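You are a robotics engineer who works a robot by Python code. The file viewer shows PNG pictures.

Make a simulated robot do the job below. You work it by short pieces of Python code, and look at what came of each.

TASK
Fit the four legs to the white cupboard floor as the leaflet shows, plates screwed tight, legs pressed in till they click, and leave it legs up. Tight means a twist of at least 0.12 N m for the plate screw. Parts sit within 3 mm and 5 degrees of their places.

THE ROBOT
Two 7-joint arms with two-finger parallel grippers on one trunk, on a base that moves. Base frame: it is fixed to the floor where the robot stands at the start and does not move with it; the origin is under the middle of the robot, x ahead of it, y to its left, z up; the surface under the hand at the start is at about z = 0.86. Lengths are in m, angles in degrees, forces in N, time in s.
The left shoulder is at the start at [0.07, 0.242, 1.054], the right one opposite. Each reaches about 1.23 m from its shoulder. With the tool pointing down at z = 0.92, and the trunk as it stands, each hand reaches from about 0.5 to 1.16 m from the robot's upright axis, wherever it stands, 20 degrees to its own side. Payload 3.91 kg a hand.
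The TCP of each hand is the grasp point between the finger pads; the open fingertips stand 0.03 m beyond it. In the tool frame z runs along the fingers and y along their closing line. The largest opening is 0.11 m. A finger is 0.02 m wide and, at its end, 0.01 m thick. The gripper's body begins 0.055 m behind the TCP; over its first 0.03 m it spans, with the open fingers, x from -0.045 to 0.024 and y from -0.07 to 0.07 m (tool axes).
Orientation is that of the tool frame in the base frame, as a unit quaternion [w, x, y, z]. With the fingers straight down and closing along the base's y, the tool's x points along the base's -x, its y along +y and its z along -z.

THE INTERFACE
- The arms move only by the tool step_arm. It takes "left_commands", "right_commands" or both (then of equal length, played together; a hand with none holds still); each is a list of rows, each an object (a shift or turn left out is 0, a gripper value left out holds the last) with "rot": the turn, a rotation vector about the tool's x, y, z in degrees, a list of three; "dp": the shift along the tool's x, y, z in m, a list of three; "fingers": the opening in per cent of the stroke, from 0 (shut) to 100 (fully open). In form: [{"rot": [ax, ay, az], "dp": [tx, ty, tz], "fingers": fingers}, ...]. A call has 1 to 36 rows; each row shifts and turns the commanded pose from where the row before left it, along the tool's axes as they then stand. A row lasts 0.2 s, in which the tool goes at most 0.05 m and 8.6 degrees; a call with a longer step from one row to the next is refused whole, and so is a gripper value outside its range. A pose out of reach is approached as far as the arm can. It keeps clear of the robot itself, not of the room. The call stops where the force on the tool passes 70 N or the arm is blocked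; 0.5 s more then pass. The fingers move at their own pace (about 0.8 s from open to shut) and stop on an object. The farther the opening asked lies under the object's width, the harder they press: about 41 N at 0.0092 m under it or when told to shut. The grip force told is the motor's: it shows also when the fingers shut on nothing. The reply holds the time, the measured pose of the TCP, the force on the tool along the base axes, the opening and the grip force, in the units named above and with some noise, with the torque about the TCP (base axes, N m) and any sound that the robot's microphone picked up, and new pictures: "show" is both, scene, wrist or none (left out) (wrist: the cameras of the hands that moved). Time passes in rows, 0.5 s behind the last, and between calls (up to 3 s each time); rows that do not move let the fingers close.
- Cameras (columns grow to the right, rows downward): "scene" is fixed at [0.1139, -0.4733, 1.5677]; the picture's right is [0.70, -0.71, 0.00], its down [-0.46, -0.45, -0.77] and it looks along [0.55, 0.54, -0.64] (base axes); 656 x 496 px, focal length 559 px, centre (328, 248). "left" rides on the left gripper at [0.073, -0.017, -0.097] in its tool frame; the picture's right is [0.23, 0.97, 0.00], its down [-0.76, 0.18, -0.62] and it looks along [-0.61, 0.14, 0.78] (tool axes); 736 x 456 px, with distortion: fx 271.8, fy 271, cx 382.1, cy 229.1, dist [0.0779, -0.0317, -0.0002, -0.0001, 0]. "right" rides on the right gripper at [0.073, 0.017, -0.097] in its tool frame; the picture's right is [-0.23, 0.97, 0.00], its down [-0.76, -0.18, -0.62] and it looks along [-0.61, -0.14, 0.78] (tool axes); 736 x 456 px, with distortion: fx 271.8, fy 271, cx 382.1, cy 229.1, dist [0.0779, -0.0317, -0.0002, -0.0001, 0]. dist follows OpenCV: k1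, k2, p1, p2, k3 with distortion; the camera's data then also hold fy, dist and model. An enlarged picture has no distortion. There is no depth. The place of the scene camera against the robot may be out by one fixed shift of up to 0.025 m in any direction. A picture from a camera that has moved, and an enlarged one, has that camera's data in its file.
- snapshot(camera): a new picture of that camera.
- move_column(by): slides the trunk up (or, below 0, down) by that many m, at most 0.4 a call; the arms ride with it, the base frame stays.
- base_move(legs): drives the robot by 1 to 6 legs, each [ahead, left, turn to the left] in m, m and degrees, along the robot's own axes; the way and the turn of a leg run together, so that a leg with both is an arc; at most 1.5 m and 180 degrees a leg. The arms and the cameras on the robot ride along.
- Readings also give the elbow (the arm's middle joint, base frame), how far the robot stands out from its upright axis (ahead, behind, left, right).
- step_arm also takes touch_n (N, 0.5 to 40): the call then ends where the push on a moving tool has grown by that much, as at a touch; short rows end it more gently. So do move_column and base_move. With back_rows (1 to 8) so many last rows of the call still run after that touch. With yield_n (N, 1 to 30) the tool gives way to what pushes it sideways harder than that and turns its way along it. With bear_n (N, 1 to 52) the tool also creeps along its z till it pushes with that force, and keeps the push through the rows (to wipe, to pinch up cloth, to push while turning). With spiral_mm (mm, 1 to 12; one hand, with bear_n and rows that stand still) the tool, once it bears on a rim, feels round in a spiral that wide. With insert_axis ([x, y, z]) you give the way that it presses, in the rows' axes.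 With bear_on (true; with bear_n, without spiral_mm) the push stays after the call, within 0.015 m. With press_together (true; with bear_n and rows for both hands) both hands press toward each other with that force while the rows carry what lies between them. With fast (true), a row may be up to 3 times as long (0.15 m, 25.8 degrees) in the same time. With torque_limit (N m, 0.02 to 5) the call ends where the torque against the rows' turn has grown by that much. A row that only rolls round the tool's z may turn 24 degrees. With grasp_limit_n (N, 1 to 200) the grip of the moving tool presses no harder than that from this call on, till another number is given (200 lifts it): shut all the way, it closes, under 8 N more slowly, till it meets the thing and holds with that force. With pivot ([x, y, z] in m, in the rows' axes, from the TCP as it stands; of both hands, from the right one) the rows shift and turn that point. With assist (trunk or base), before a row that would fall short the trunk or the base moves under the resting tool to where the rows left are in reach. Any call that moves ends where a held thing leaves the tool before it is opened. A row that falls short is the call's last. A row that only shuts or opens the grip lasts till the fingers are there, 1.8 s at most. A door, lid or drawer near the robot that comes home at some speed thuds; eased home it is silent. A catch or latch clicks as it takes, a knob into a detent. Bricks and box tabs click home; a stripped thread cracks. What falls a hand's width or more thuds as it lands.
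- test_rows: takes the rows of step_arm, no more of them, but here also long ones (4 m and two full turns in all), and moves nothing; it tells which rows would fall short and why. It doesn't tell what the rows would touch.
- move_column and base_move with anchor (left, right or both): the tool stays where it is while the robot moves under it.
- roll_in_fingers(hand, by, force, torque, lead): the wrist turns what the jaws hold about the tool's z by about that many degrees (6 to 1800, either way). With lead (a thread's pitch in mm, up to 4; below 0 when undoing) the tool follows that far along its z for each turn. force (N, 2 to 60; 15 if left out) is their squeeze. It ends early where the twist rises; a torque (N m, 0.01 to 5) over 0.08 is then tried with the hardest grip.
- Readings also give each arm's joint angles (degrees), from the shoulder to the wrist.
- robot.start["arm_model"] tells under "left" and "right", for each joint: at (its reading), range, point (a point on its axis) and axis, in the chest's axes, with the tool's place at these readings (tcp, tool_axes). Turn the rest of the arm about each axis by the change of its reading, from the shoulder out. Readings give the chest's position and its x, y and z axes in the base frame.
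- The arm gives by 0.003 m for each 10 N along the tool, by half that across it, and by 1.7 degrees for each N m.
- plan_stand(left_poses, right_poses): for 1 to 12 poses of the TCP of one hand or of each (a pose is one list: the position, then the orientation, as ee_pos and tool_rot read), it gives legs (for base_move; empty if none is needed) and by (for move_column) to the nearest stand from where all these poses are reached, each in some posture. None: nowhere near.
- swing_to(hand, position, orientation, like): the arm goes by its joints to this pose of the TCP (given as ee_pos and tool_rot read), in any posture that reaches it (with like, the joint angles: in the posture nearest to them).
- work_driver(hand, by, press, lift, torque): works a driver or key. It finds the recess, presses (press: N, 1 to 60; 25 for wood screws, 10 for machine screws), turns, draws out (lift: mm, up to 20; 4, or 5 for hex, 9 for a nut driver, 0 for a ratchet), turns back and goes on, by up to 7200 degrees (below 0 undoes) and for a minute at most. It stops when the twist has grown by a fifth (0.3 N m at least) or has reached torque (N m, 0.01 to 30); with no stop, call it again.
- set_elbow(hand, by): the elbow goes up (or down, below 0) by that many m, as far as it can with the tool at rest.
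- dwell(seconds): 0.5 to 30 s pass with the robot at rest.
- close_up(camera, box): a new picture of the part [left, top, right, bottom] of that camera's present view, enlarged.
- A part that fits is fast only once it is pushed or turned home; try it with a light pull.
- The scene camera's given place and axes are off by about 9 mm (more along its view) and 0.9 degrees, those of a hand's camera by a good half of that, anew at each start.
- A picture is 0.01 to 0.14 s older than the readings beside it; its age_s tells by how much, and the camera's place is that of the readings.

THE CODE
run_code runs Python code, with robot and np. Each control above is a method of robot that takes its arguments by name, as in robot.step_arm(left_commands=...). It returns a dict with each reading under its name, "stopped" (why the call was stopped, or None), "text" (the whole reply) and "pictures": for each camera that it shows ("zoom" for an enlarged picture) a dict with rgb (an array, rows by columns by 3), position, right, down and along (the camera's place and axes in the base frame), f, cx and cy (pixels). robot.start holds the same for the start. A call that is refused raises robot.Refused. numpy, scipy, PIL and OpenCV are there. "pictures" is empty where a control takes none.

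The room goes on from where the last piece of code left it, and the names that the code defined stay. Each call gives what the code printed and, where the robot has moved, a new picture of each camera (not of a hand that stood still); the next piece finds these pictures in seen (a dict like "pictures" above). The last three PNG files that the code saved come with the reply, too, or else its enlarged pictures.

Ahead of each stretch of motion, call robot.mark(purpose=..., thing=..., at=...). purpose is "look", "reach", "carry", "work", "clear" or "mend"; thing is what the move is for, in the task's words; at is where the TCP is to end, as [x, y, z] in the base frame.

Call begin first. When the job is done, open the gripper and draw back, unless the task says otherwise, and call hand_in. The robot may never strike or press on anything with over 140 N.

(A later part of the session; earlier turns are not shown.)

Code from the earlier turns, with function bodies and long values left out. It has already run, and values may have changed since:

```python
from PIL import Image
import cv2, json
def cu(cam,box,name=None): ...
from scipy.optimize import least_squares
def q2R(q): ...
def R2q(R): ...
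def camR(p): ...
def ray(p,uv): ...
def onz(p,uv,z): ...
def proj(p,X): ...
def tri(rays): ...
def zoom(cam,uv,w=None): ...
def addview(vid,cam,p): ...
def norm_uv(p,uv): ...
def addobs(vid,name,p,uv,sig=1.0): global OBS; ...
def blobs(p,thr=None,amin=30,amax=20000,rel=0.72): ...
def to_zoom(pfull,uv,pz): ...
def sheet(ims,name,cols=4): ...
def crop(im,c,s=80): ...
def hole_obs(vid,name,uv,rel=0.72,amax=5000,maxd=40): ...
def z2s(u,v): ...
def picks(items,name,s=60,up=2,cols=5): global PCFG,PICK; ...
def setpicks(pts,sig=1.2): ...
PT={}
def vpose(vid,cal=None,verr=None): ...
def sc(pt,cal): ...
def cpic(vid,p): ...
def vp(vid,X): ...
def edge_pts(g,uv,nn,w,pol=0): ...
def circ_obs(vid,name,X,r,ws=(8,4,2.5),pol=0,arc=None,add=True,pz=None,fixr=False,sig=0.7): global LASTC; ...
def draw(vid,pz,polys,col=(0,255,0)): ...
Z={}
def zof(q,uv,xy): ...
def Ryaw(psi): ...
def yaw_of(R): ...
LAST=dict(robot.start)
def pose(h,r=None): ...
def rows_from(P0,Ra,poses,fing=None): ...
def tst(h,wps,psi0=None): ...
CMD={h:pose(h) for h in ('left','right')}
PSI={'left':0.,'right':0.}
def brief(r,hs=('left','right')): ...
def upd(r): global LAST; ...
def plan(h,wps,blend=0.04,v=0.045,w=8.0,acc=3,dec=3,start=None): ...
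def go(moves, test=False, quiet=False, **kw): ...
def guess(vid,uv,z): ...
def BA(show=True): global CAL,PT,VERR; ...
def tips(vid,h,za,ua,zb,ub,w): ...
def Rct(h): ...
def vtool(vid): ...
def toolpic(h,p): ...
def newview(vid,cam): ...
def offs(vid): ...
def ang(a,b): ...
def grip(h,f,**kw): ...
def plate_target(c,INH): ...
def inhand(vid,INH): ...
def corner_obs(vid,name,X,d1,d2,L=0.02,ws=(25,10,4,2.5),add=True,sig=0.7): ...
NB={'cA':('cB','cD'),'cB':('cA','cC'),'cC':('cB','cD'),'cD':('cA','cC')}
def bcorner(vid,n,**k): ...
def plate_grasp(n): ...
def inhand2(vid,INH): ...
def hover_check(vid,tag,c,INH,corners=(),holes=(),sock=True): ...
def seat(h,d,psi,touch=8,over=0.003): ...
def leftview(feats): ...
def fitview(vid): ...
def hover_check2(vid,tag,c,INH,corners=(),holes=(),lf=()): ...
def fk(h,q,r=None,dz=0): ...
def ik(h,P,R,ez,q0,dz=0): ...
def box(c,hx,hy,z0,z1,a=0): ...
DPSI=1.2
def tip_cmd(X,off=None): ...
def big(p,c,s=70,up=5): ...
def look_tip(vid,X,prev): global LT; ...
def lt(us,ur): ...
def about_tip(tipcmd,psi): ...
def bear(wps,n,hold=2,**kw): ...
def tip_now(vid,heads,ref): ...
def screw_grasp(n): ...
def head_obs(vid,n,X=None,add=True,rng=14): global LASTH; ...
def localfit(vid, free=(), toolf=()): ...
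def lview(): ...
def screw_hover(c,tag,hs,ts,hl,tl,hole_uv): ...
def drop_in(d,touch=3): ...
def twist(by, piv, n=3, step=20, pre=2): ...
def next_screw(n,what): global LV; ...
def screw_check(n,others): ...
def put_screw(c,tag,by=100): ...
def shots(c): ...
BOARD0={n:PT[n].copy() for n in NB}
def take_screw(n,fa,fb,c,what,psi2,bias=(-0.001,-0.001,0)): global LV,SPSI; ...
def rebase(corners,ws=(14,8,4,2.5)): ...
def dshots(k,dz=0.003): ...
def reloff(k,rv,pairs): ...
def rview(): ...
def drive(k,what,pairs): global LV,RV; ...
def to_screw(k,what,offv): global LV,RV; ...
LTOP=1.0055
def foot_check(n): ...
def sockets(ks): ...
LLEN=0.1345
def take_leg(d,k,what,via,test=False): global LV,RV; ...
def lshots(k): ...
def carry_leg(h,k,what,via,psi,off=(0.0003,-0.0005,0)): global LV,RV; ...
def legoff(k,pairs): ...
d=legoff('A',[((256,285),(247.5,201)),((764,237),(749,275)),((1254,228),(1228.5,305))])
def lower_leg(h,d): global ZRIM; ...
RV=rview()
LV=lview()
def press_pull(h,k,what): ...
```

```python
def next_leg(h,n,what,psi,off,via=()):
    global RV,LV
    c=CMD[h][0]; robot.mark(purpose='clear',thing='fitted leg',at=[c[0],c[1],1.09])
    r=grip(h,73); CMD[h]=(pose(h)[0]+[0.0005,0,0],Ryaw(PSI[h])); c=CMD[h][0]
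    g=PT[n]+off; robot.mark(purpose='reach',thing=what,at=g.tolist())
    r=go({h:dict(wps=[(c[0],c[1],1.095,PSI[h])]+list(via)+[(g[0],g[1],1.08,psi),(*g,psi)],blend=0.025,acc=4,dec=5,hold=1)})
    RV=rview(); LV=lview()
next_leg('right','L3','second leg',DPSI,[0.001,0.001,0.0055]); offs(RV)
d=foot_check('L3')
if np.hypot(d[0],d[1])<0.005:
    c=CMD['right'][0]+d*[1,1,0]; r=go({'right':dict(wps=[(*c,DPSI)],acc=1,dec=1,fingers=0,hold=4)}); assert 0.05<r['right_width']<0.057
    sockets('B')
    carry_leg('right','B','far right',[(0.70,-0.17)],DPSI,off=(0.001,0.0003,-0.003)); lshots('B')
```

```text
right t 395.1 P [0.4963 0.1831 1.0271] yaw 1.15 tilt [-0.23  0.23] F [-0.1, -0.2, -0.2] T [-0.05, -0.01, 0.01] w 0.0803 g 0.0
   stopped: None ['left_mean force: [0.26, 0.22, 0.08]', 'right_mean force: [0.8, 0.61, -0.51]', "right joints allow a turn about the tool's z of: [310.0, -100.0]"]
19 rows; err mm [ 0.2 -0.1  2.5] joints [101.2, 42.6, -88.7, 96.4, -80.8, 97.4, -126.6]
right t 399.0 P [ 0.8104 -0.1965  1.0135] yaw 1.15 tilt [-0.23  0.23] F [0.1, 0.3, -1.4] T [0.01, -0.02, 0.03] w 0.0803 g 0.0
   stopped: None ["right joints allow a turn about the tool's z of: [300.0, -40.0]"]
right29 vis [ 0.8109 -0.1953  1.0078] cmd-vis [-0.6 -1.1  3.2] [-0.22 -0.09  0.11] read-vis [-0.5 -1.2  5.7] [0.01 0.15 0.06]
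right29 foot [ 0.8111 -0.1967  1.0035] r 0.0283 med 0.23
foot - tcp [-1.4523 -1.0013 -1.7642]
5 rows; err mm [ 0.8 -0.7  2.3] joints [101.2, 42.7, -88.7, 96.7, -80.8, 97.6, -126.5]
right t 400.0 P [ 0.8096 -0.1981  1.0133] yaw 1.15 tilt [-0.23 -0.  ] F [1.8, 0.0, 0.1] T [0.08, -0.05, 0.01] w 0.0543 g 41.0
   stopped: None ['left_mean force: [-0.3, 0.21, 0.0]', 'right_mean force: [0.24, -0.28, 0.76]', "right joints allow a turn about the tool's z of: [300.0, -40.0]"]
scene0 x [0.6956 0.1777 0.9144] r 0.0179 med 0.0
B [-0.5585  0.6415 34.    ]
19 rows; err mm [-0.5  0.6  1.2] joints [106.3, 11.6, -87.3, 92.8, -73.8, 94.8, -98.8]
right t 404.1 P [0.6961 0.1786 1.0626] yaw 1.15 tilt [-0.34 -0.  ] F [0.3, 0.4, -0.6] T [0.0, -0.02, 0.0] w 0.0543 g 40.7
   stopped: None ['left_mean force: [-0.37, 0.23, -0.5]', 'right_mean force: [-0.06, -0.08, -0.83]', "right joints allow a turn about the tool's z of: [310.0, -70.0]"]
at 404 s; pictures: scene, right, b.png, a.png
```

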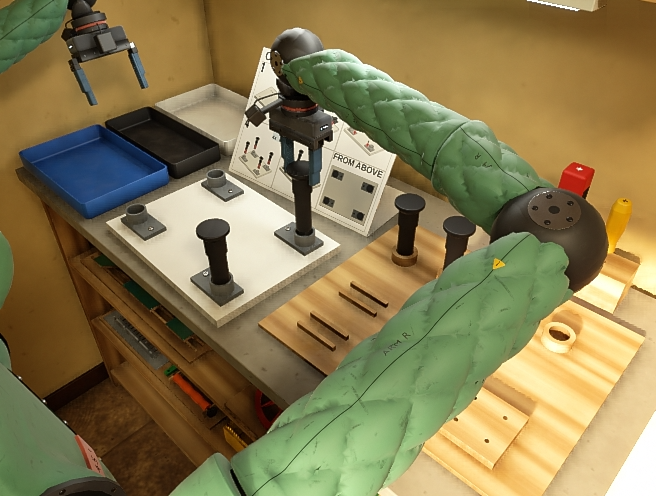

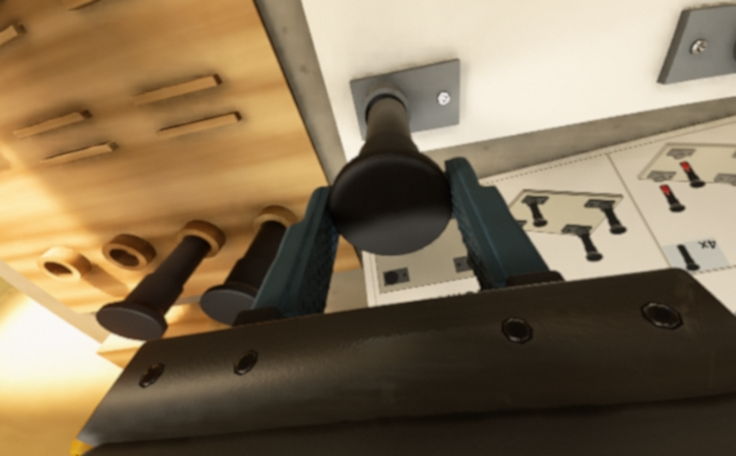

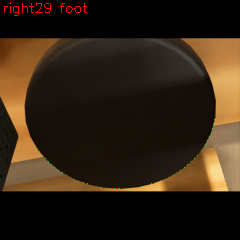

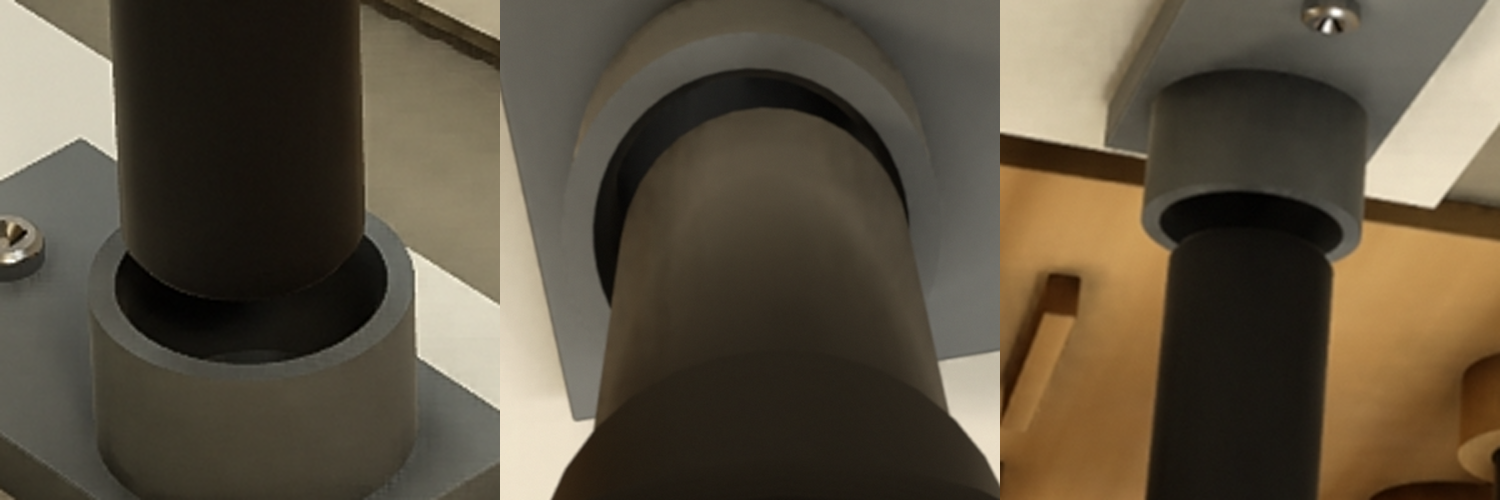

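```python
d=legoff('B',[((251,284),(243,226)),((752,237),(764,259)),((1252,227),(1251,259))])
dep=lower_leg('right',d*[0.9,0.9,1])
if dep>0.018: r=press_pull('right','B','far right')
RV=rview(); LV=lview(); lshots('B')
```

```text
leg-socket [0.315  1.3449 7.9412] [ 0.3  1.6  0.6 -0.1  0.4  1.8]
10 rows; err mm [0.2 1.1 6.3] joints [104.5, 12.0, -88.2, 94.2, -75.7, 93.2, -98.3]
right t 406.8 P [0.6965 0.1779 1.0317] yaw 1.15 tilt [-0.23  0.11] F [-1.3, -1.4, -1.8] T [-0.07, -0.01, 0.01] w 0.0543 g 41.3
   stopped: stopped in row 10 (right hand): the force on the tool changed by as much as was asked; the commanded pose now lies on the row's line, as far along as the tool got ["right joints allow a turn about the tool's z of: [310.0, -70.0]", 'heard: snap', "stopped in row 10 (right hand): the force on the tool changed by as much as was asked; the commanded pose now lies on the row's line, as far along as the tool got"]
depth 22.958751936599022
right t 407.6 P [0.6963 0.1777 1.0317] yaw 1.15 tilt [-0.12  0.23] F [0.1, 0.3, 10.8] T [-0.08, 0.0, 0.03] w 0.0543 g 40.6
   stopped: None ['left_mean force: [0.21, -0.22, -0.55]', 'right_mean force: [0.75, 0.27, 10.69]', "right joints allow a turn about the tool's z of: [310.0, -70.0]"]
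right t 408.9 P [0.6964 0.1778 1.0317] yaw 1.15 tilt [-0.12  0.11] F [-0.1, 0.3, -9.9] T [0.01, 0.0, 0.02] w 0.0543 g 41.2
   stopped: None ['left_mean force: [-0.14, -0.23, -0.02]', 'right_mean force: [0.01, -0.39, -9.35]', "right joints allow a turn about the tool's z of: [310.0, -70.0]"]
rise 0.0
at 409 s; pictures: scene, right, a.png
```

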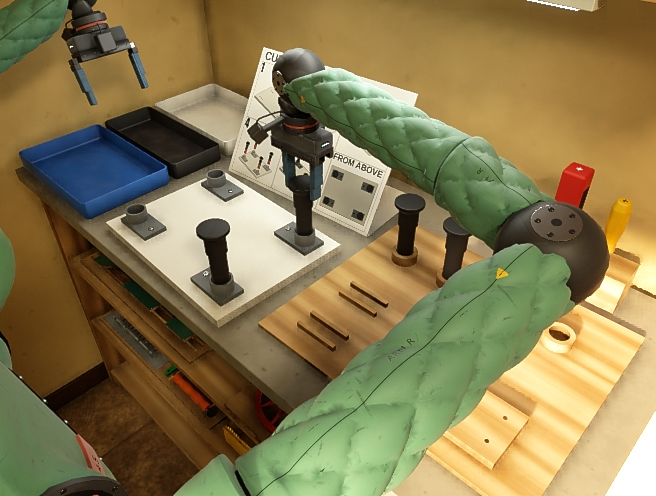

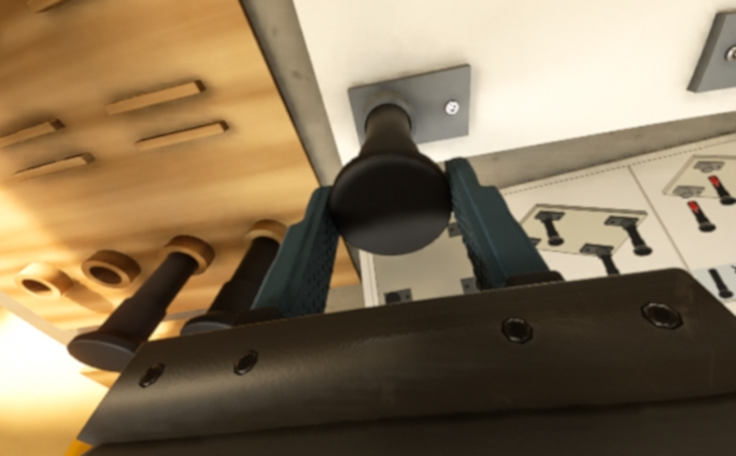

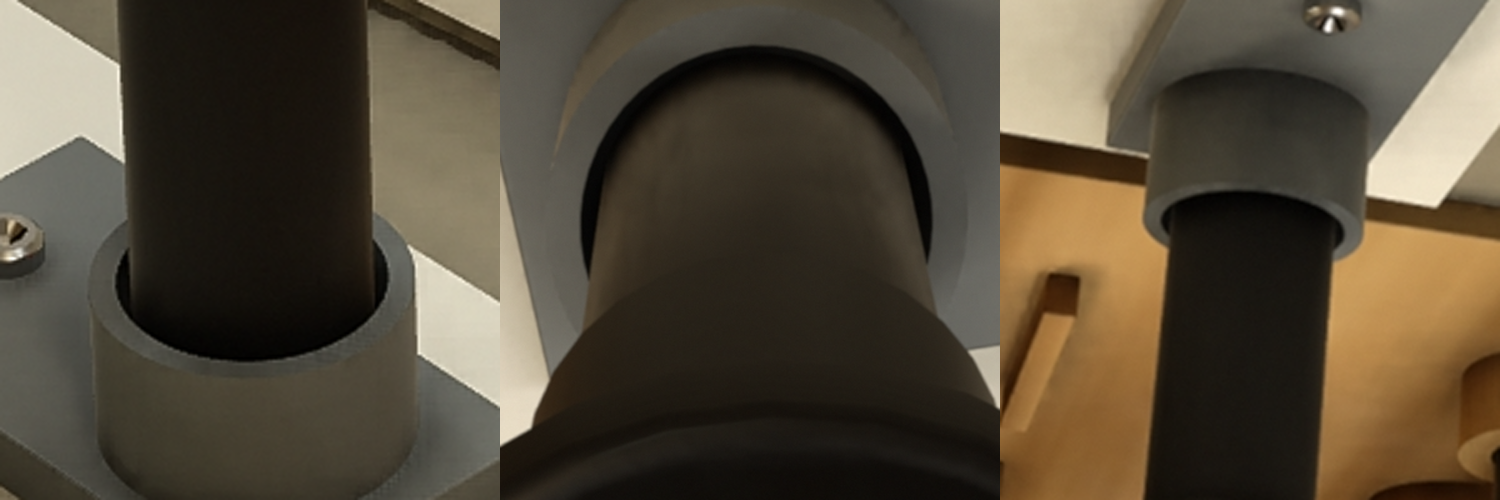

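```python
for n in('L1','L2'):
    for ez in(1.1,1.15):
        q,pts,cst=ik('left',PT[n]+[0,0,0.006],Ryaw(-90),ez,[94,30,-85,100,93,-94,-20]); print(n,q.round(0),pts[3],round(cst,2))
RPARK=(0.58,-0.40,1.12,DPSI)
robot.mark(purpose='clear',thing='fitted leg',at=list(RPARK[:3]))
r=upd(robot.step_arm(right_commands=[{'dp':[0,0,0.003],'fingers':73}]+[{'dp':[0,0,0]}]*2)); brief(r,['right'])
CMD['right']=(pose('right')[0],Ryaw(DPSI)); c=CMD['right'][0]
print(CMD['left'][0],pose('left')[0])
g=PT['L2']+[0.003,0.0005,0.0055]; robot.mark(purpose='reach',thing='third leg',at=g.tolist())
r=go({'right':dict(wps=[(c[0],c[1],1.11,DPSI),RPARK],blend=0.025),
      'left':dict(wps=[(0.66,0.35,1.12,-90),(g[0],g[1],1.085,-90),(*g,-90)],blend=[0.1,0.025],dec=5,hold=1,fingers=75,fat=0.3)})
print(r['left_elbow']); RV=rview(); LV=lview(); offs(LV)
def foot_check(n,vid,a0):
    Pv,Rv=vtool(vid)
    im=circ_obs(vid,'foot',PT[n]-[0,0,0.002],0.0276,pol=1,ws=(30,15,5,3),arc=(a0-70,a0+70),add=False); X,rr=LASTC; cam=vpose(vid)[0]; X=cam+(X-cam)*0.028/rr
    print('foot - tcp',(X-Pv)*1000); sheet([im],'b.png',1); return X-Pv
d=foot_check('L2',LV,-90)
```

```text
L1 [  95.   25.  -81.   90.   95. -101.  -24.] [0.5727 0.4456 1.1   ] 0.0
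L1 [101.  26. -90.  90. 100. -95. -25.] [0.5637 0.4495 1.15  ] 0.0
L2 [  95.   15.  -80.   84.   93. -101.  -20.] [0.6001 0.3517 1.1   ] 0.0
L2 [101.  15. -89.  84. 100. -95. -21.] [0.5921 0.3565 1.15  ] 0.0
right t 409.8 P [0.6967 0.1781 1.0331] yaw 1.15 tilt [-0.23  0.11] F [0.1, 0.3, 0.1] T [0.01, -0.02, 0.0] w 0.0802 g 0.1
   stopped: None ['left_mean force: [0.16, -0.21, 0.0]', 'right_mean force: [-0.08, -0.3, 0.13]', "right joints allow a turn about the tool's z of: [310.0, -70.0]"]
[0.61 0.66 1.1 ] [0.6086 0.6557 1.1037]
23 rows; err mm [ 0.2 -1.3 -2.1] joints [108.5, 71.6, -79.3, 120.2, -70.0, 110.8, -128.4]
23 rows; err mm [-3.9 -3.8  0.8] joints [100.9, 16.4, -88.1, 85.8, 99.4, -95.6, -20.3]
right t 415.4 P [ 0.5802 -0.4013  1.1179] yaw 1.15 tilt [-0.23  0.11] F [-0.4, 0.8, -0.8] T [0.01, -0.05, 0.01] w 0.0802 g 0.0
left t 415.4 P [ 0.8049 -0.0966  1.0118] yaw -90.32 tilt [0.08 0.24] F [-0.4, -1.1, 0.9] T [0.01, 0.0, -0.01] w 0.0831 g 0.1
   stopped: None ["left joints allow a turn about the tool's z of: [150.0, -220.0]", "right joints allow a turn about the tool's z of: [300.0, -40.0]"]
[0.5896, 0.3586, 1.154]
left33 vis [ 0.8054 -0.0947  1.0057] cmd-vis [3.4 1.9 5.3] [-0.29 -0.04  0.43] read-vis [-0.5 -1.9  6.1] [-0.05 -0.12  0.11]
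left33 foot [ 0.8081 -0.0922  1.0035] r 0.0281 med 0.22
foot - tcp [ 2.6391  2.7328 -1.9192]
at 415 s; pictures: scene, right, left, b.png
```

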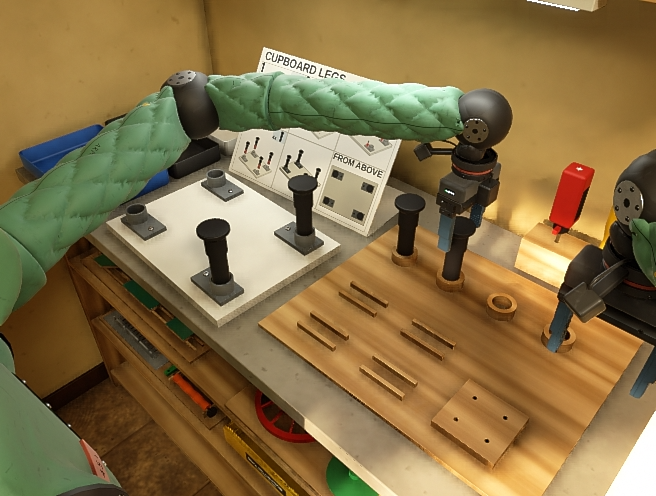

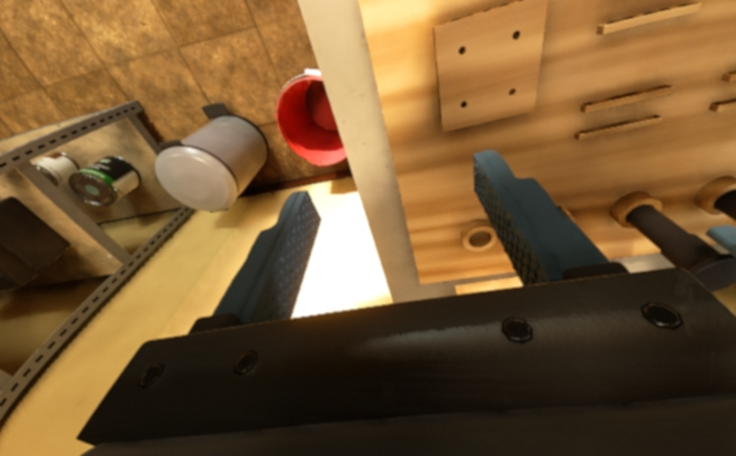

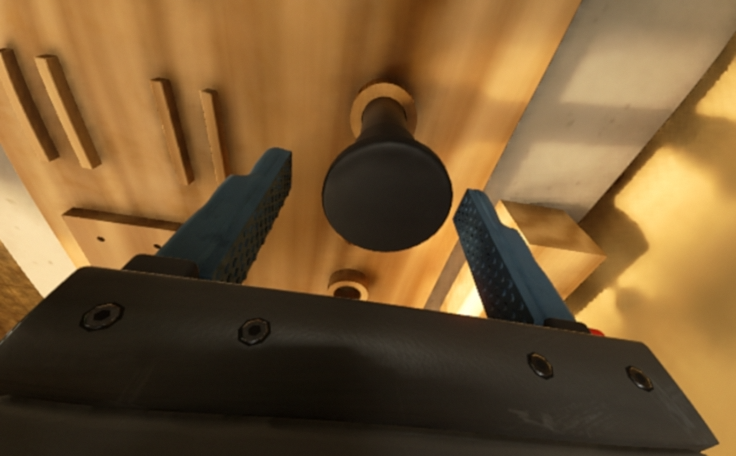

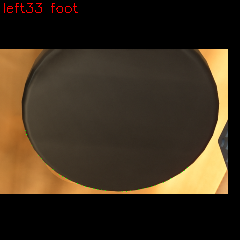

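```python
rebase(['cA','cB','cD'],ws=(8,4,2.5)); sockets('CD')
c=CMD['left'][0]+d*[1,0.65,0]; r=go({'left':dict(wps=[(*c,-90)],acc=1,dec=1,fingers=0,hold=4)}); assert 0.05<r['left_width']<0.057
carry_leg('left','C','far left',[(0.60,0.02),(0.60,0.28)],-90,off=(0.002,0,-0.001))
def lshots2(k):
    X=PT[k+'s']+[0,0,0.005]; Z['s1']=zoom('scene',vp('scene0',X)); Z['l1']=zoom('left',vp(LV,X))
    cs=[np.round(proj(cpic(v,Z[n]),X)) for n,v in(('s1','scene0'),('l1',LV))]; Z['sc']=[(100,2.5),(200,1.25),(200,1.25)]
    sheet([big(Z[n],c_,*s) for n,c_,s in zip(('s1','l1'),cs,Z['sc'])],'a.png',2)
lshots2('C')
```

```text
scene0 cA [0.4451 0.1353 0.8805] [ 0.7 -0.1  0. ]
scene0 cB [0.7449 0.1258 0.8805] [0.6 0.4 0. ]
scene0 cD [0.458  0.5356 0.8804] [0.  0.2 0. ]
board moved [0.4209 0.1517] 0.08574921422560422 res 0.13814845853787894
scene0 x [0.7065 0.4777 0.9144] r 0.0179 med 0.01
C [ 0.2493  0.232  34.    ]
scene0 x [0.5062 0.4841 0.9144] r 0.0179 med 0.0
D [-0.1722  0.3677 34.    ]
5 rows; err mm [-3.3 -4.3  0.9] joints [100.8, 16.4, -88.1, 85.3, 99.4, -95.9, -20.8]
left t 417.7 P [ 0.8082 -0.0953  1.0119] yaw -90.32 tilt [-0.08  0.57] F [0.4, -0.6, -0.6] T [0.0, -0.02, -0.01] w 0.054 g 40.8
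   stopped: None ['left_mean force: [-0.04, -0.04, 0.0]', 'right_mean force: [0.0, 0.05, -0.04]', "left joints allow a turn about the tool's z of: [150.0, -220.0]"]
25 rows; err mm [-0.  -2.6  2. ] joints [102.4, 68.3, -82.6, 103.7, 98.6, -107.2, -53.4]
left t 423.6 P [0.7085 0.4751 1.0654] yaw -90.32 tilt [-0.08  0.57] F [-0.8, -0.2, -0.8] T [-0.01, 0.02, -0.02] w 0.054 g 41.3
   stopped: None ['left_mean force: [-0.08, -0.22, -0.46]', 'right_mean force: [-0.2, 0.08, 0.06]', "left joints allow a turn about the tool's z of: [120.0, -220.0]"]
at 424 s; pictures: scene, left, a.png
```

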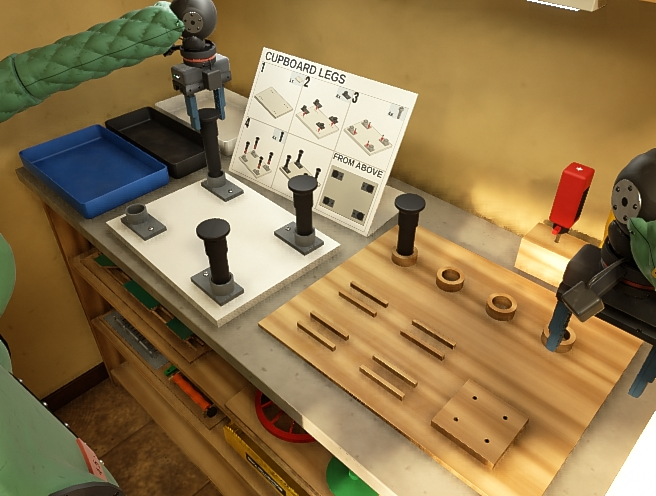

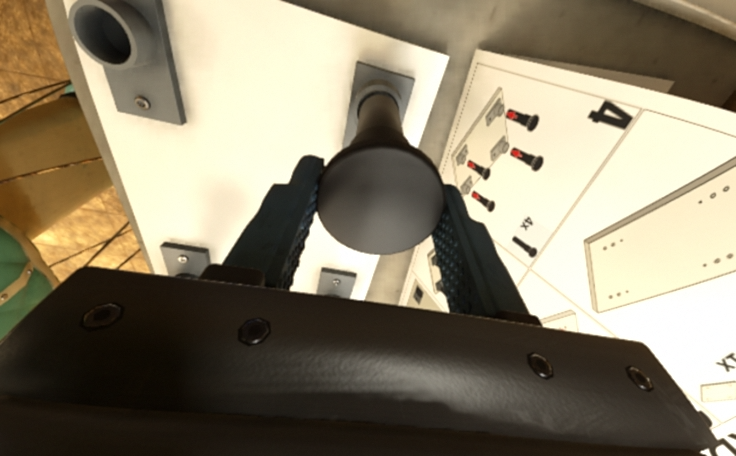

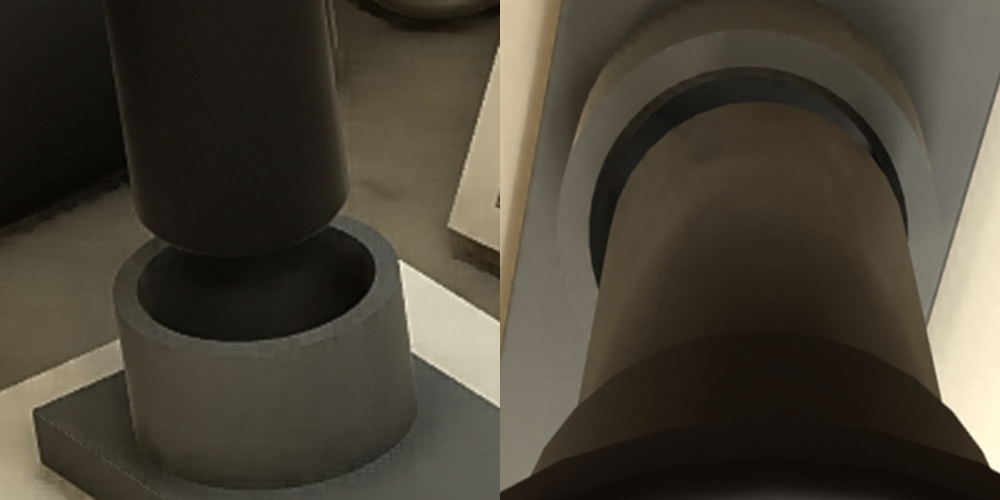

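```python
def press_pull(h,k,what):
    robot.mark(purpose='work',thing='leg in the '+what+' plate',at=CMD[h][0].tolist())
    z0=pose(h)[0][2]
    r=upd(robot.step_arm(**{h+'_commands':[{'dp':[0,0,0.003]}]*2+[{'dp':[0,0,0]}]*2})); brief(r,[h])
    up=float(np.clip((r[h+'_mean force'][2]+5)/2650,0.003,0.01))
    r=upd(robot.step_arm(**{h+'_commands':[{'dp':[0,0,-up/3]}]*3+[{'dp':[0,0,0]}]*3})); brief(r,[h])
    print('rise',(pose(h)[0][2]-z0)*1000); return r
d=legoff('C',[((256,280),(242,202)),None,((748,240),(756,259))])
dep=lower_leg('left',d)
if dep>0.018: r=press_pull('left','C','far left')
LV=lview(); lshots2('C')
```

```text
leg-socket [ 0.606   1.651  12.6435] [-0.1  0.   0.   0. ]
11 rows; err mm [-0.4 -2.1  8.1] joints [99.6, 69.3, -82.8, 105.5, 97.0, -104.4, -53.1]
left t 426.6 P [0.7075 0.4739 1.0309] yaw -90.32 tilt [0.24 0.57] F [-0.9, 2.1, -1.3] T [0.0, -0.14, -0.03] w 0.054 g 41.0
   stopped: stopped in row 11 (left hand): the force on the tool changed by as much as was asked; the commanded pose now lies on the row's line, as far along as the tool got ["left joints allow a turn about the tool's z of: [120.0, -220.0]", 'heard: snap', "stopped in row 11 (left hand): the force on the tool changed by as much as was asked; the commanded pose now lies on the row's line, as far along as the tool got"]
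depth 21.856506270678366
left t 427.4 P [0.7072 0.4739 1.0309] yaw -90.32 tilt [0.24 0.57] F [4.6, 3.3, 12.9] T [0.1, -0.14, 0.0] w 0.054 g 40.8
   stopped: None ['left_mean force: [4.15, 3.31, 12.37]', 'right_mean force: [0.21, 0.02, 0.16]', "left joints allow a turn about the tool's z of: [110.0, -220.0]"]
left t 428.7 P [0.7072 0.4739 1.0309] yaw -90.32 tilt [0.24 0.57] F [3.0, 1.2, -0.8] T [0.05, -0.24, 0.0] w 0.054 g 40.7
   stopped: None ['left_mean force: [2.7, 1.27, -1.2]', 'right_mean force: [0.17, 0.0, 0.15]', "left joints allow a turn about the tool's z of: [120.0, -220.0]"]
rise 0.0
at 429 s; pictures: scene, left, a.png
```

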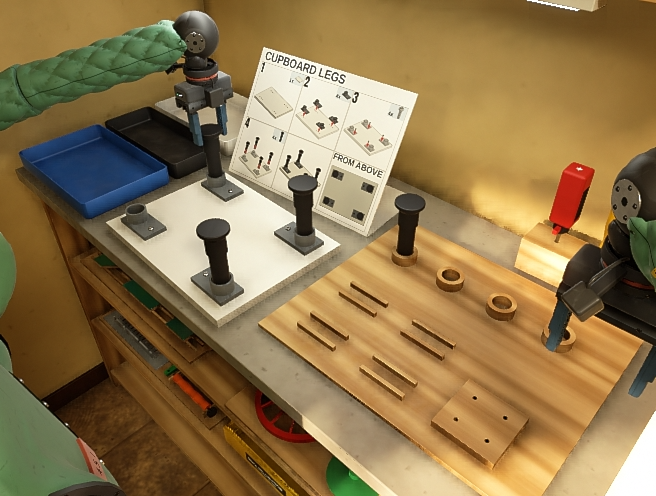

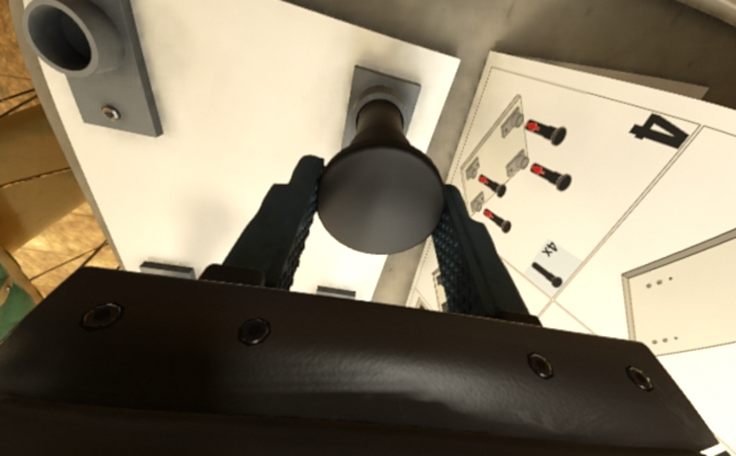

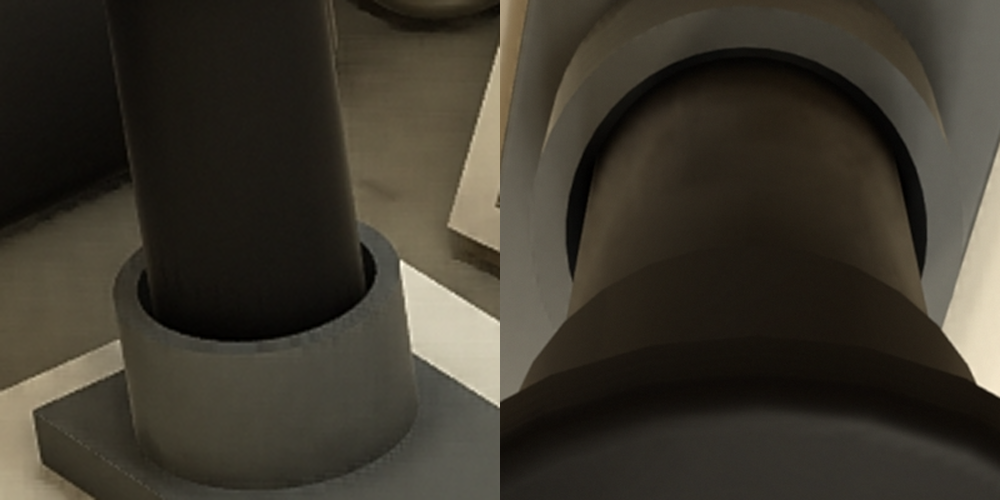

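```python
r=upd(robot.step_arm(left_commands=[{'dp':[0,0,-0.0016]}]+[{'dp':[0,0,0]}]*3)); brief(r,['left'])
if r['left_mean force'][2]<-3:
    next_leg('left','L1','fourth leg',-90,[0.0035,0.0005,0.006]); offs(LV); print(LAST['left_elbow'])
    d=foot_check('L1',LV,-90)
    if np.hypot(d[0],d[1])<0.006:
        c=CMD['left'][0]+d*[1,0.65,0]; r=go({'left':dict(wps=[(*c,-90)],acc=1,dec=1,fingers=0,hold=4)}); assert 0.05<r['left_width']<0.057
        sockets('D')
        carry_leg('left','D','near left',[(0.60,0.06),(0.60,0.27)],-90,off=(0.001,-0.001,-0.002)); lshots2('D')
```

```text
left t 429.6 P [0.7059 0.4741 1.0309] yaw -90.32 tilt [0.24 0.57] F [3.9, 1.6, -5.1] T [0.0, -0.23, 0.04] w 0.054 g 40.7
   stopped: None ['left_mean force: [2.98, 1.11, -4.96]', 'right_mean force: [0.04, -0.28, 0.06]', "left joints allow a turn about the tool's z of: [120.0, -220.0]"]
left t 431.3 P [0.7058 0.4735 1.0295] yaw -90.32 tilt [0.24 0.57] F [0.2, 0.1, -0.1] T [0.02, -0.01, -0.01] w 0.0803 g 0.0
   stopped: None ['left_mean force: [-0.16, 0.11, -0.41]', 'right_mean force: [0.19, 0.26, -0.38]', "left joints allow a turn about the tool's z of: [110.0, -220.0]"]
18 rows; err mm [1.  1.4 0.8] joints [98.4, 26.7, -84.8, 91.7, 97.0, -98.7, -24.4]
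left t 435.8 P [0.8099 0.016  1.0123] yaw -90.16 tilt [0.16 0.65] F [0.2, 0.1, 0.7] T [0.01, 0.02, 0.03] w 0.0803 g 0.1
   stopped: None ["left joints allow a turn about the tool's z of: [140.0, -200.0]"]
left36 vis [0.8103 0.0164 1.0069] cmd-vis [-1.4 -1.8  4.6] [-0.56  0.1   0.21] read-vis [-0.4 -0.4  5.4] [ 0.09 -0.07  0.05]
[0.5635, 0.4537, 1.1324]
left36 foot [0.8068 0.0104 1.0035] r 0.0281 med 0.03
foot - tcp [-3.5699 -5.7974 -3.1196]
at 436 s; pictures: scene, left, b.png
```

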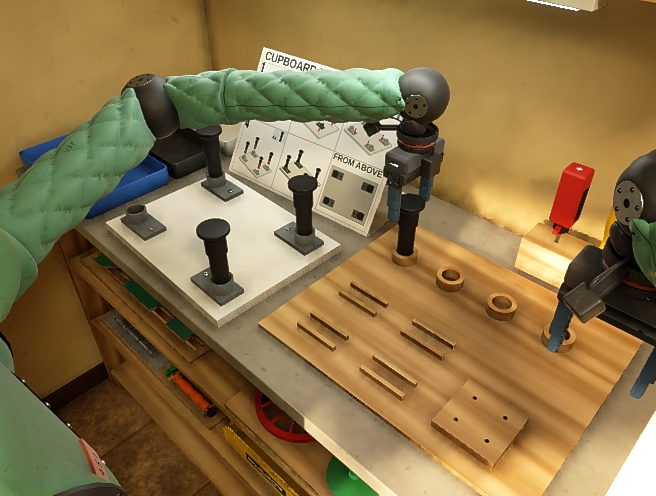

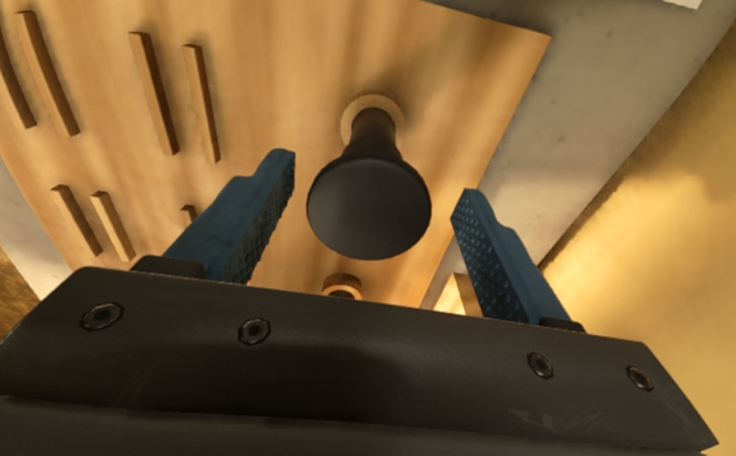

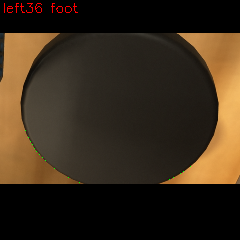

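```python
c=CMD['left'][0]+d*[1,0.9,0.5]; r=go({'left':dict(wps=[(*c,-90)],acc=1,dec=1,v=0.004,fingers=0,fat=0.9,hold=4)}); assert 0.05<r['left_width']<0.057
sockets('D')
carry_leg('left','D','near left',[(0.60,0.06),(0.60,0.27)],-90,off=(-0.001,-0.003,-0.002)); lshots2('D')
```

```text
6 rows; err mm [0.1 2.3 2.2] joints [98.2, 26.6, -84.7, 92.4, 96.9, -98.5, -23.7]
left t 437.1 P [0.8055 0.0117 1.0121] yaw -90.32 tilt [0.49 0.32] F [1.1, 0.5, 1.6] T [0.07, -0.14, 0.0] w 0.0542 g 41.0
   stopped: None ['left_mean force: [1.5, 0.73, 0.77]', 'right_mean force: [-0.2, -0.31, -0.25]', "left joints allow a turn about the tool's z of: [140.0, -200.0]"]
scene0 x [0.5059 0.484  0.9144] r 0.0179 med 0.01
D [-0.4553  0.3253 34.    ]
23 rows; err mm [1.4 1.  0.3] joints [99.9, 86.1, -74.0, 127.3, 106.4, -109.7, -46.1]
left t 442.4 P [0.5063 0.482  1.0617] yaw -90.32 tilt [0.16 0.16] F [-0.7, -0.3, -0.8] T [-0.03, -0.03, -0.01] w 0.0542 g 40.8
   stopped: None ['left_mean force: [0.09, -0.1, -0.63]', 'right_mean force: [-0.06, -0.05, 0.14]', "left joints allow a turn about the tool's z of: [120.0, -210.0]"]
at 442 s; pictures: scene, left, a.png
```

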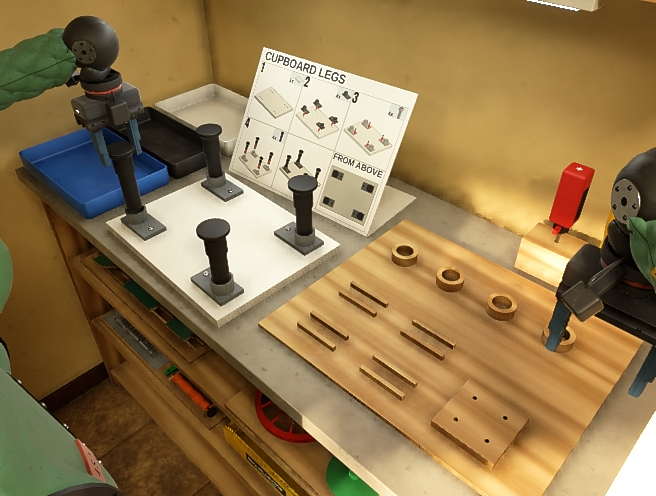

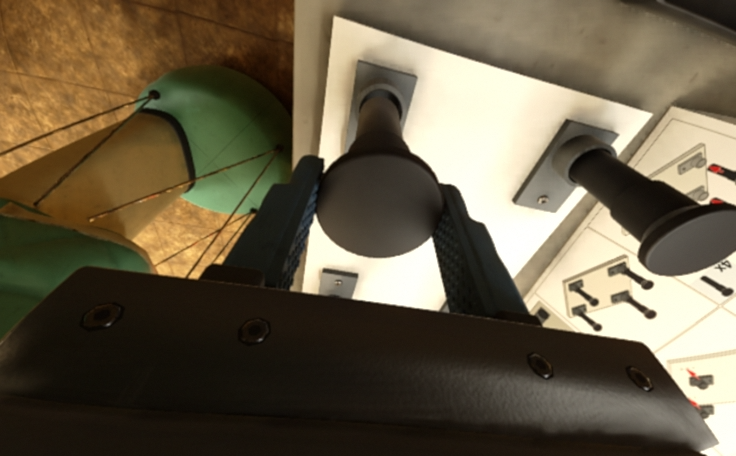

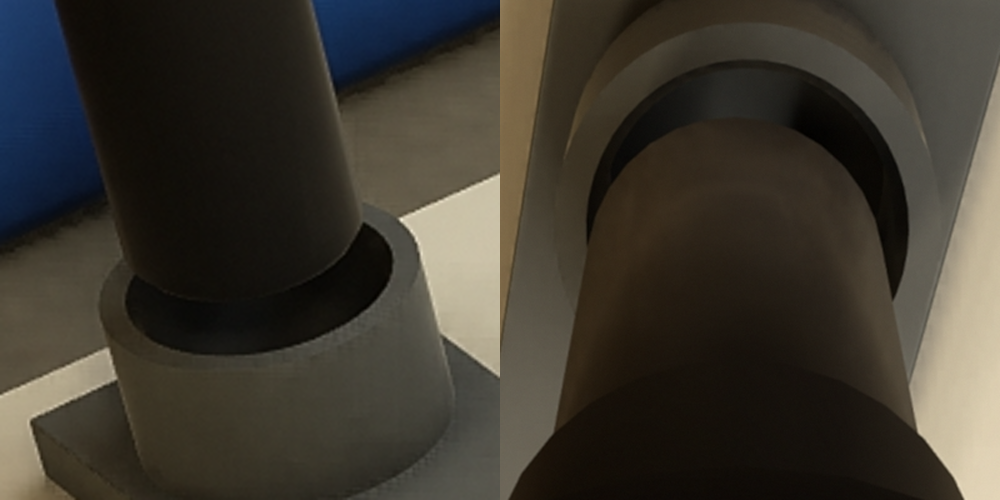

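```python
def press_pull(h,k,what):
    robot.mark(purpose='work',thing='leg in the '+what+' plate',at=CMD[h][0].tolist())
    z0=pose(h)[0][2]
    r=upd(robot.step_arm(**{h+'_commands':[{'dp':[0,0,0.003]}]*2+[{'dp':[0,0,0]}]*2})); brief(r,[h])
    up=float(np.clip((r[h+'_mean force'][2]+5.5)/2300,0.003,0.01))
    r=upd(robot.step_arm(**{h+'_commands':[{'dp':[0,0,-up/3]}]*3+[{'dp':[0,0,0]}]*3})); brief(r,[h])
    print('rise',(pose(h)[0][2]-z0)*1000); return r
d=legoff('D',[((259,283),(243,236)),None,((747,234),(735,275))])
dep=lower_leg('left',d)
if dep>0.018: r=press_pull('left','D','near left')
LV=lview(); lshots2('D')
```

```text
leg-socket [-0.9843 -1.8857  9.3971] [ 0.8 -0.4 -0.3 -0.2]
10 rows; err mm [0.5 0.2 6.6] joints [97.1, 87.4, -75.0, 128.6, 103.9, -106.7, -47.1]
left t 445.1 P [0.5064 0.4831 1.0306] yaw -90.32 tilt [0.32 0.16] F [-0.8, 0.3, -2.3] T [0.04, -0.09, -0.02] w 0.0542 g 40.9
   stopped: stopped in row 10 (left hand): the force on the tool changed by as much as was asked; the commanded pose now lies on the row's line, as far along as the tool got ["left joints allow a turn about the tool's z of: [120.0, -210.0]", 'heard: snap', "stopped in row 10 (left hand): the force on the tool changed by as much as was asked; the commanded pose now lies on the row's line, as far along as the tool got"]
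depth 21.702856334635534
left t 445.9 P [0.5062 0.4831 1.0305] yaw -90.32 tilt [0.32 0.16] F [1.7, 1.1, 15.0] T [0.01, -0.04, -0.05] w 0.0542 g 40.5
   stopped: None ['left_mean force: [2.2, 0.53, 13.8]', 'right_mean force: [-0.11, 0.51, -0.06]', "left joints allow a turn about the tool's z of: [120.0, -210.0]"]
left t 447.2 P [0.5065 0.4835 1.0306] yaw -90.32 tilt [0.41 0.08] F [2.2, -1.9, -10.2] T [0.01, -0.12, -0.06] w 0.0542 g 40.5
   stopped: None ['left_mean force: [1.12, -2.42, -9.72]', 'right_mean force: [-0.07, -0.09, -0.05]', "left joints allow a turn about the tool's z of: [120.0, -210.0]"]
rise 0.0
at 447 s; pictures: scene, left, a.png
```

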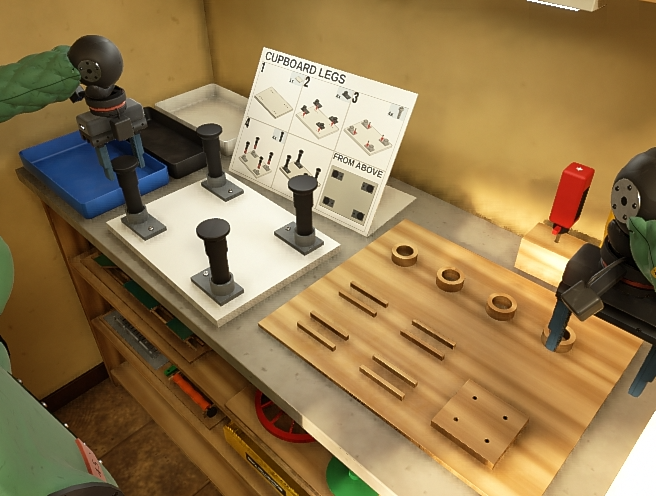

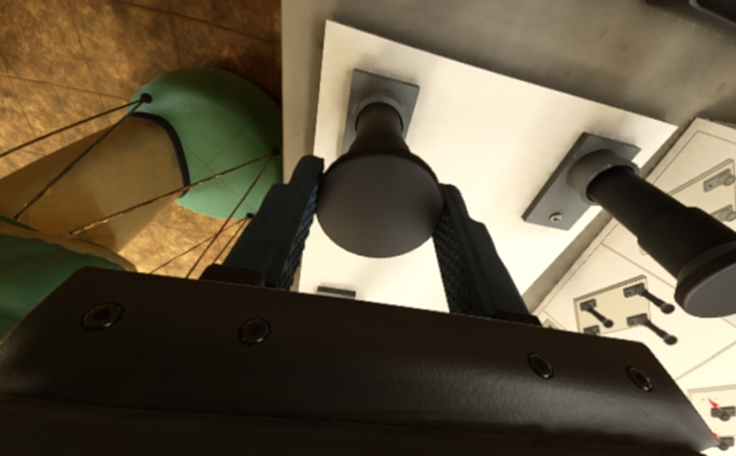

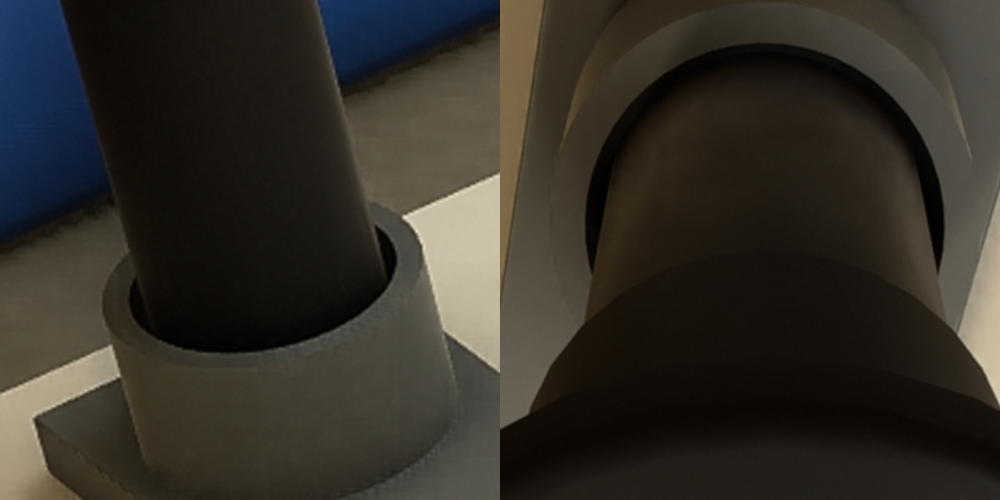

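```python
END=(0.55,0.60,1.13,-90)
robot.mark(purpose='clear',thing='fitted leg',at=list(END[:3]))
r=upd(robot.step_arm(left_commands=[{'dp':[0,0,0.003],'fingers':85}]+[{'dp':[0,0,0]}]*2)); brief(r,['left'])
CMD['left']=(pose('left')[0],Ryaw(-90)); c=CMD['left'][0]
r=go({'left':dict(wps=[(c[0],c[1],1.11,-90),END],blend=0.025,fingers=100,fat=0.4,dec=4)})
LV=lview(); RV=rview()
rebase(['cA','cB','cD'],ws=(8,4,2.5)); print('board total shift',[((PT[n]-BOARD0[n])*1000).round(1) for n in NB])
ims=[]
for k in 'ABCD':
    X=PT[k+'0']+[0,0,0.142]; a0=ang(vpose('scene0')[0],X)
    ims.append(circ_obs('scene0',k+'foot',X,0.0276,pol=0,ws=(6,4,3,2.5),arc=(a0-85,a0+85),add=False,fixr=True))
    o=vpose('scene0')[0]; dd=LASTC[0]-o; t=(PT[k+'0']-o)[:2]@dd[:2]/(dd[:2]@dd[:2]); print(k,'foot over peg hole',((o+dd*t-PT[k+'0'])*1000).round(1))
for k in 'ABCD':
    pz=zoom('scene',vp('scene0',PT[k+'1']+[0,0,0.01])); ims.append(cv2.resize(crop(pz['rgb'],proj(cpic('scene0',pz),PT[k+'1']+[0,0,0.01]),160),(240,240),interpolation=cv2.INTER_AREA))
sheet(ims,'a.png',4)
cu('scene',[85,110,365,335],'b.png'); Image.fromarray(zoom('scene',(580,205),130)['rgb']).save('c.png')
```

```text
left t 448.0 P [0.5061 0.4835 1.0308] yaw -90.00 tilt [0.41 0.08] F [0.0, 0.1, 0.4] T [0.02, 0.02, 0.03] w 0.0931 g 0.1
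   stopped: None ['left_mean force: [-0.28, 0.21, 0.11]', 'right_mean force: [-0.19, -0.14, 0.14]', "left joints allow a turn about the tool's z of: [120.0, -210.0]"]
7 rows; err mm [-1.3  0.7 -0.4] joints [132.0, 85.6, -102.8, 111.2, 103.8, -115.7, -61.6]
left t 450.1 P [0.5487 0.6007 1.1296] yaw -89.92 tilt [-0.16  0.32] F [-0.7, -0.4, 0.3] T [0.0, 0.03, 0.01] w 0.1103 g 0.0
   stopped: None ["left joints allow a turn about the tool's z of: [110.0, -230.0]"]
scene0 cA [0.4452 0.1356 0.8805] [0.2 0.2 0. ]
scene0 cB [0.745  0.1259 0.8805] [-0. -0.  0.]
scene0 cD [0.4583 0.5357 0.8804] [0.3 0.3 0. ]
board moved [0.1517 0.1614] -0.0363212610663051 res 0.09008574746917353
board total shift [array([ 1.8, -1.9,  0. ]), array([ 1.8, -1.8,  0. ]), array([ 1.8, -1.8,  0. ]), array([ 1.8, -1.9,  0. ])]
scene0 Afoot [0.499  0.1873 1.0224] r 0.0276 med 0.22
A foot over peg hole [  0.2  -0.1 144.9]
scene0 Bfoot [0.6992 0.1811 1.0224] r 0.0276 med 0.01
B foot over peg hole [ -0.5   0.5 144.7]
scene0 Cfoot [0.7097 0.482  1.0224] r 0.0276 med 0.15
C foot over peg hole [  0.1  -0.1 144.7]
scene0 Dfoot [0.5086 0.4886 1.0224] r 0.0276 med 0.01
D foot over peg hole [ -0.1   0.  144.7]
at 450 s; pictures: scene, left, a.png, b.png, c.png
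```

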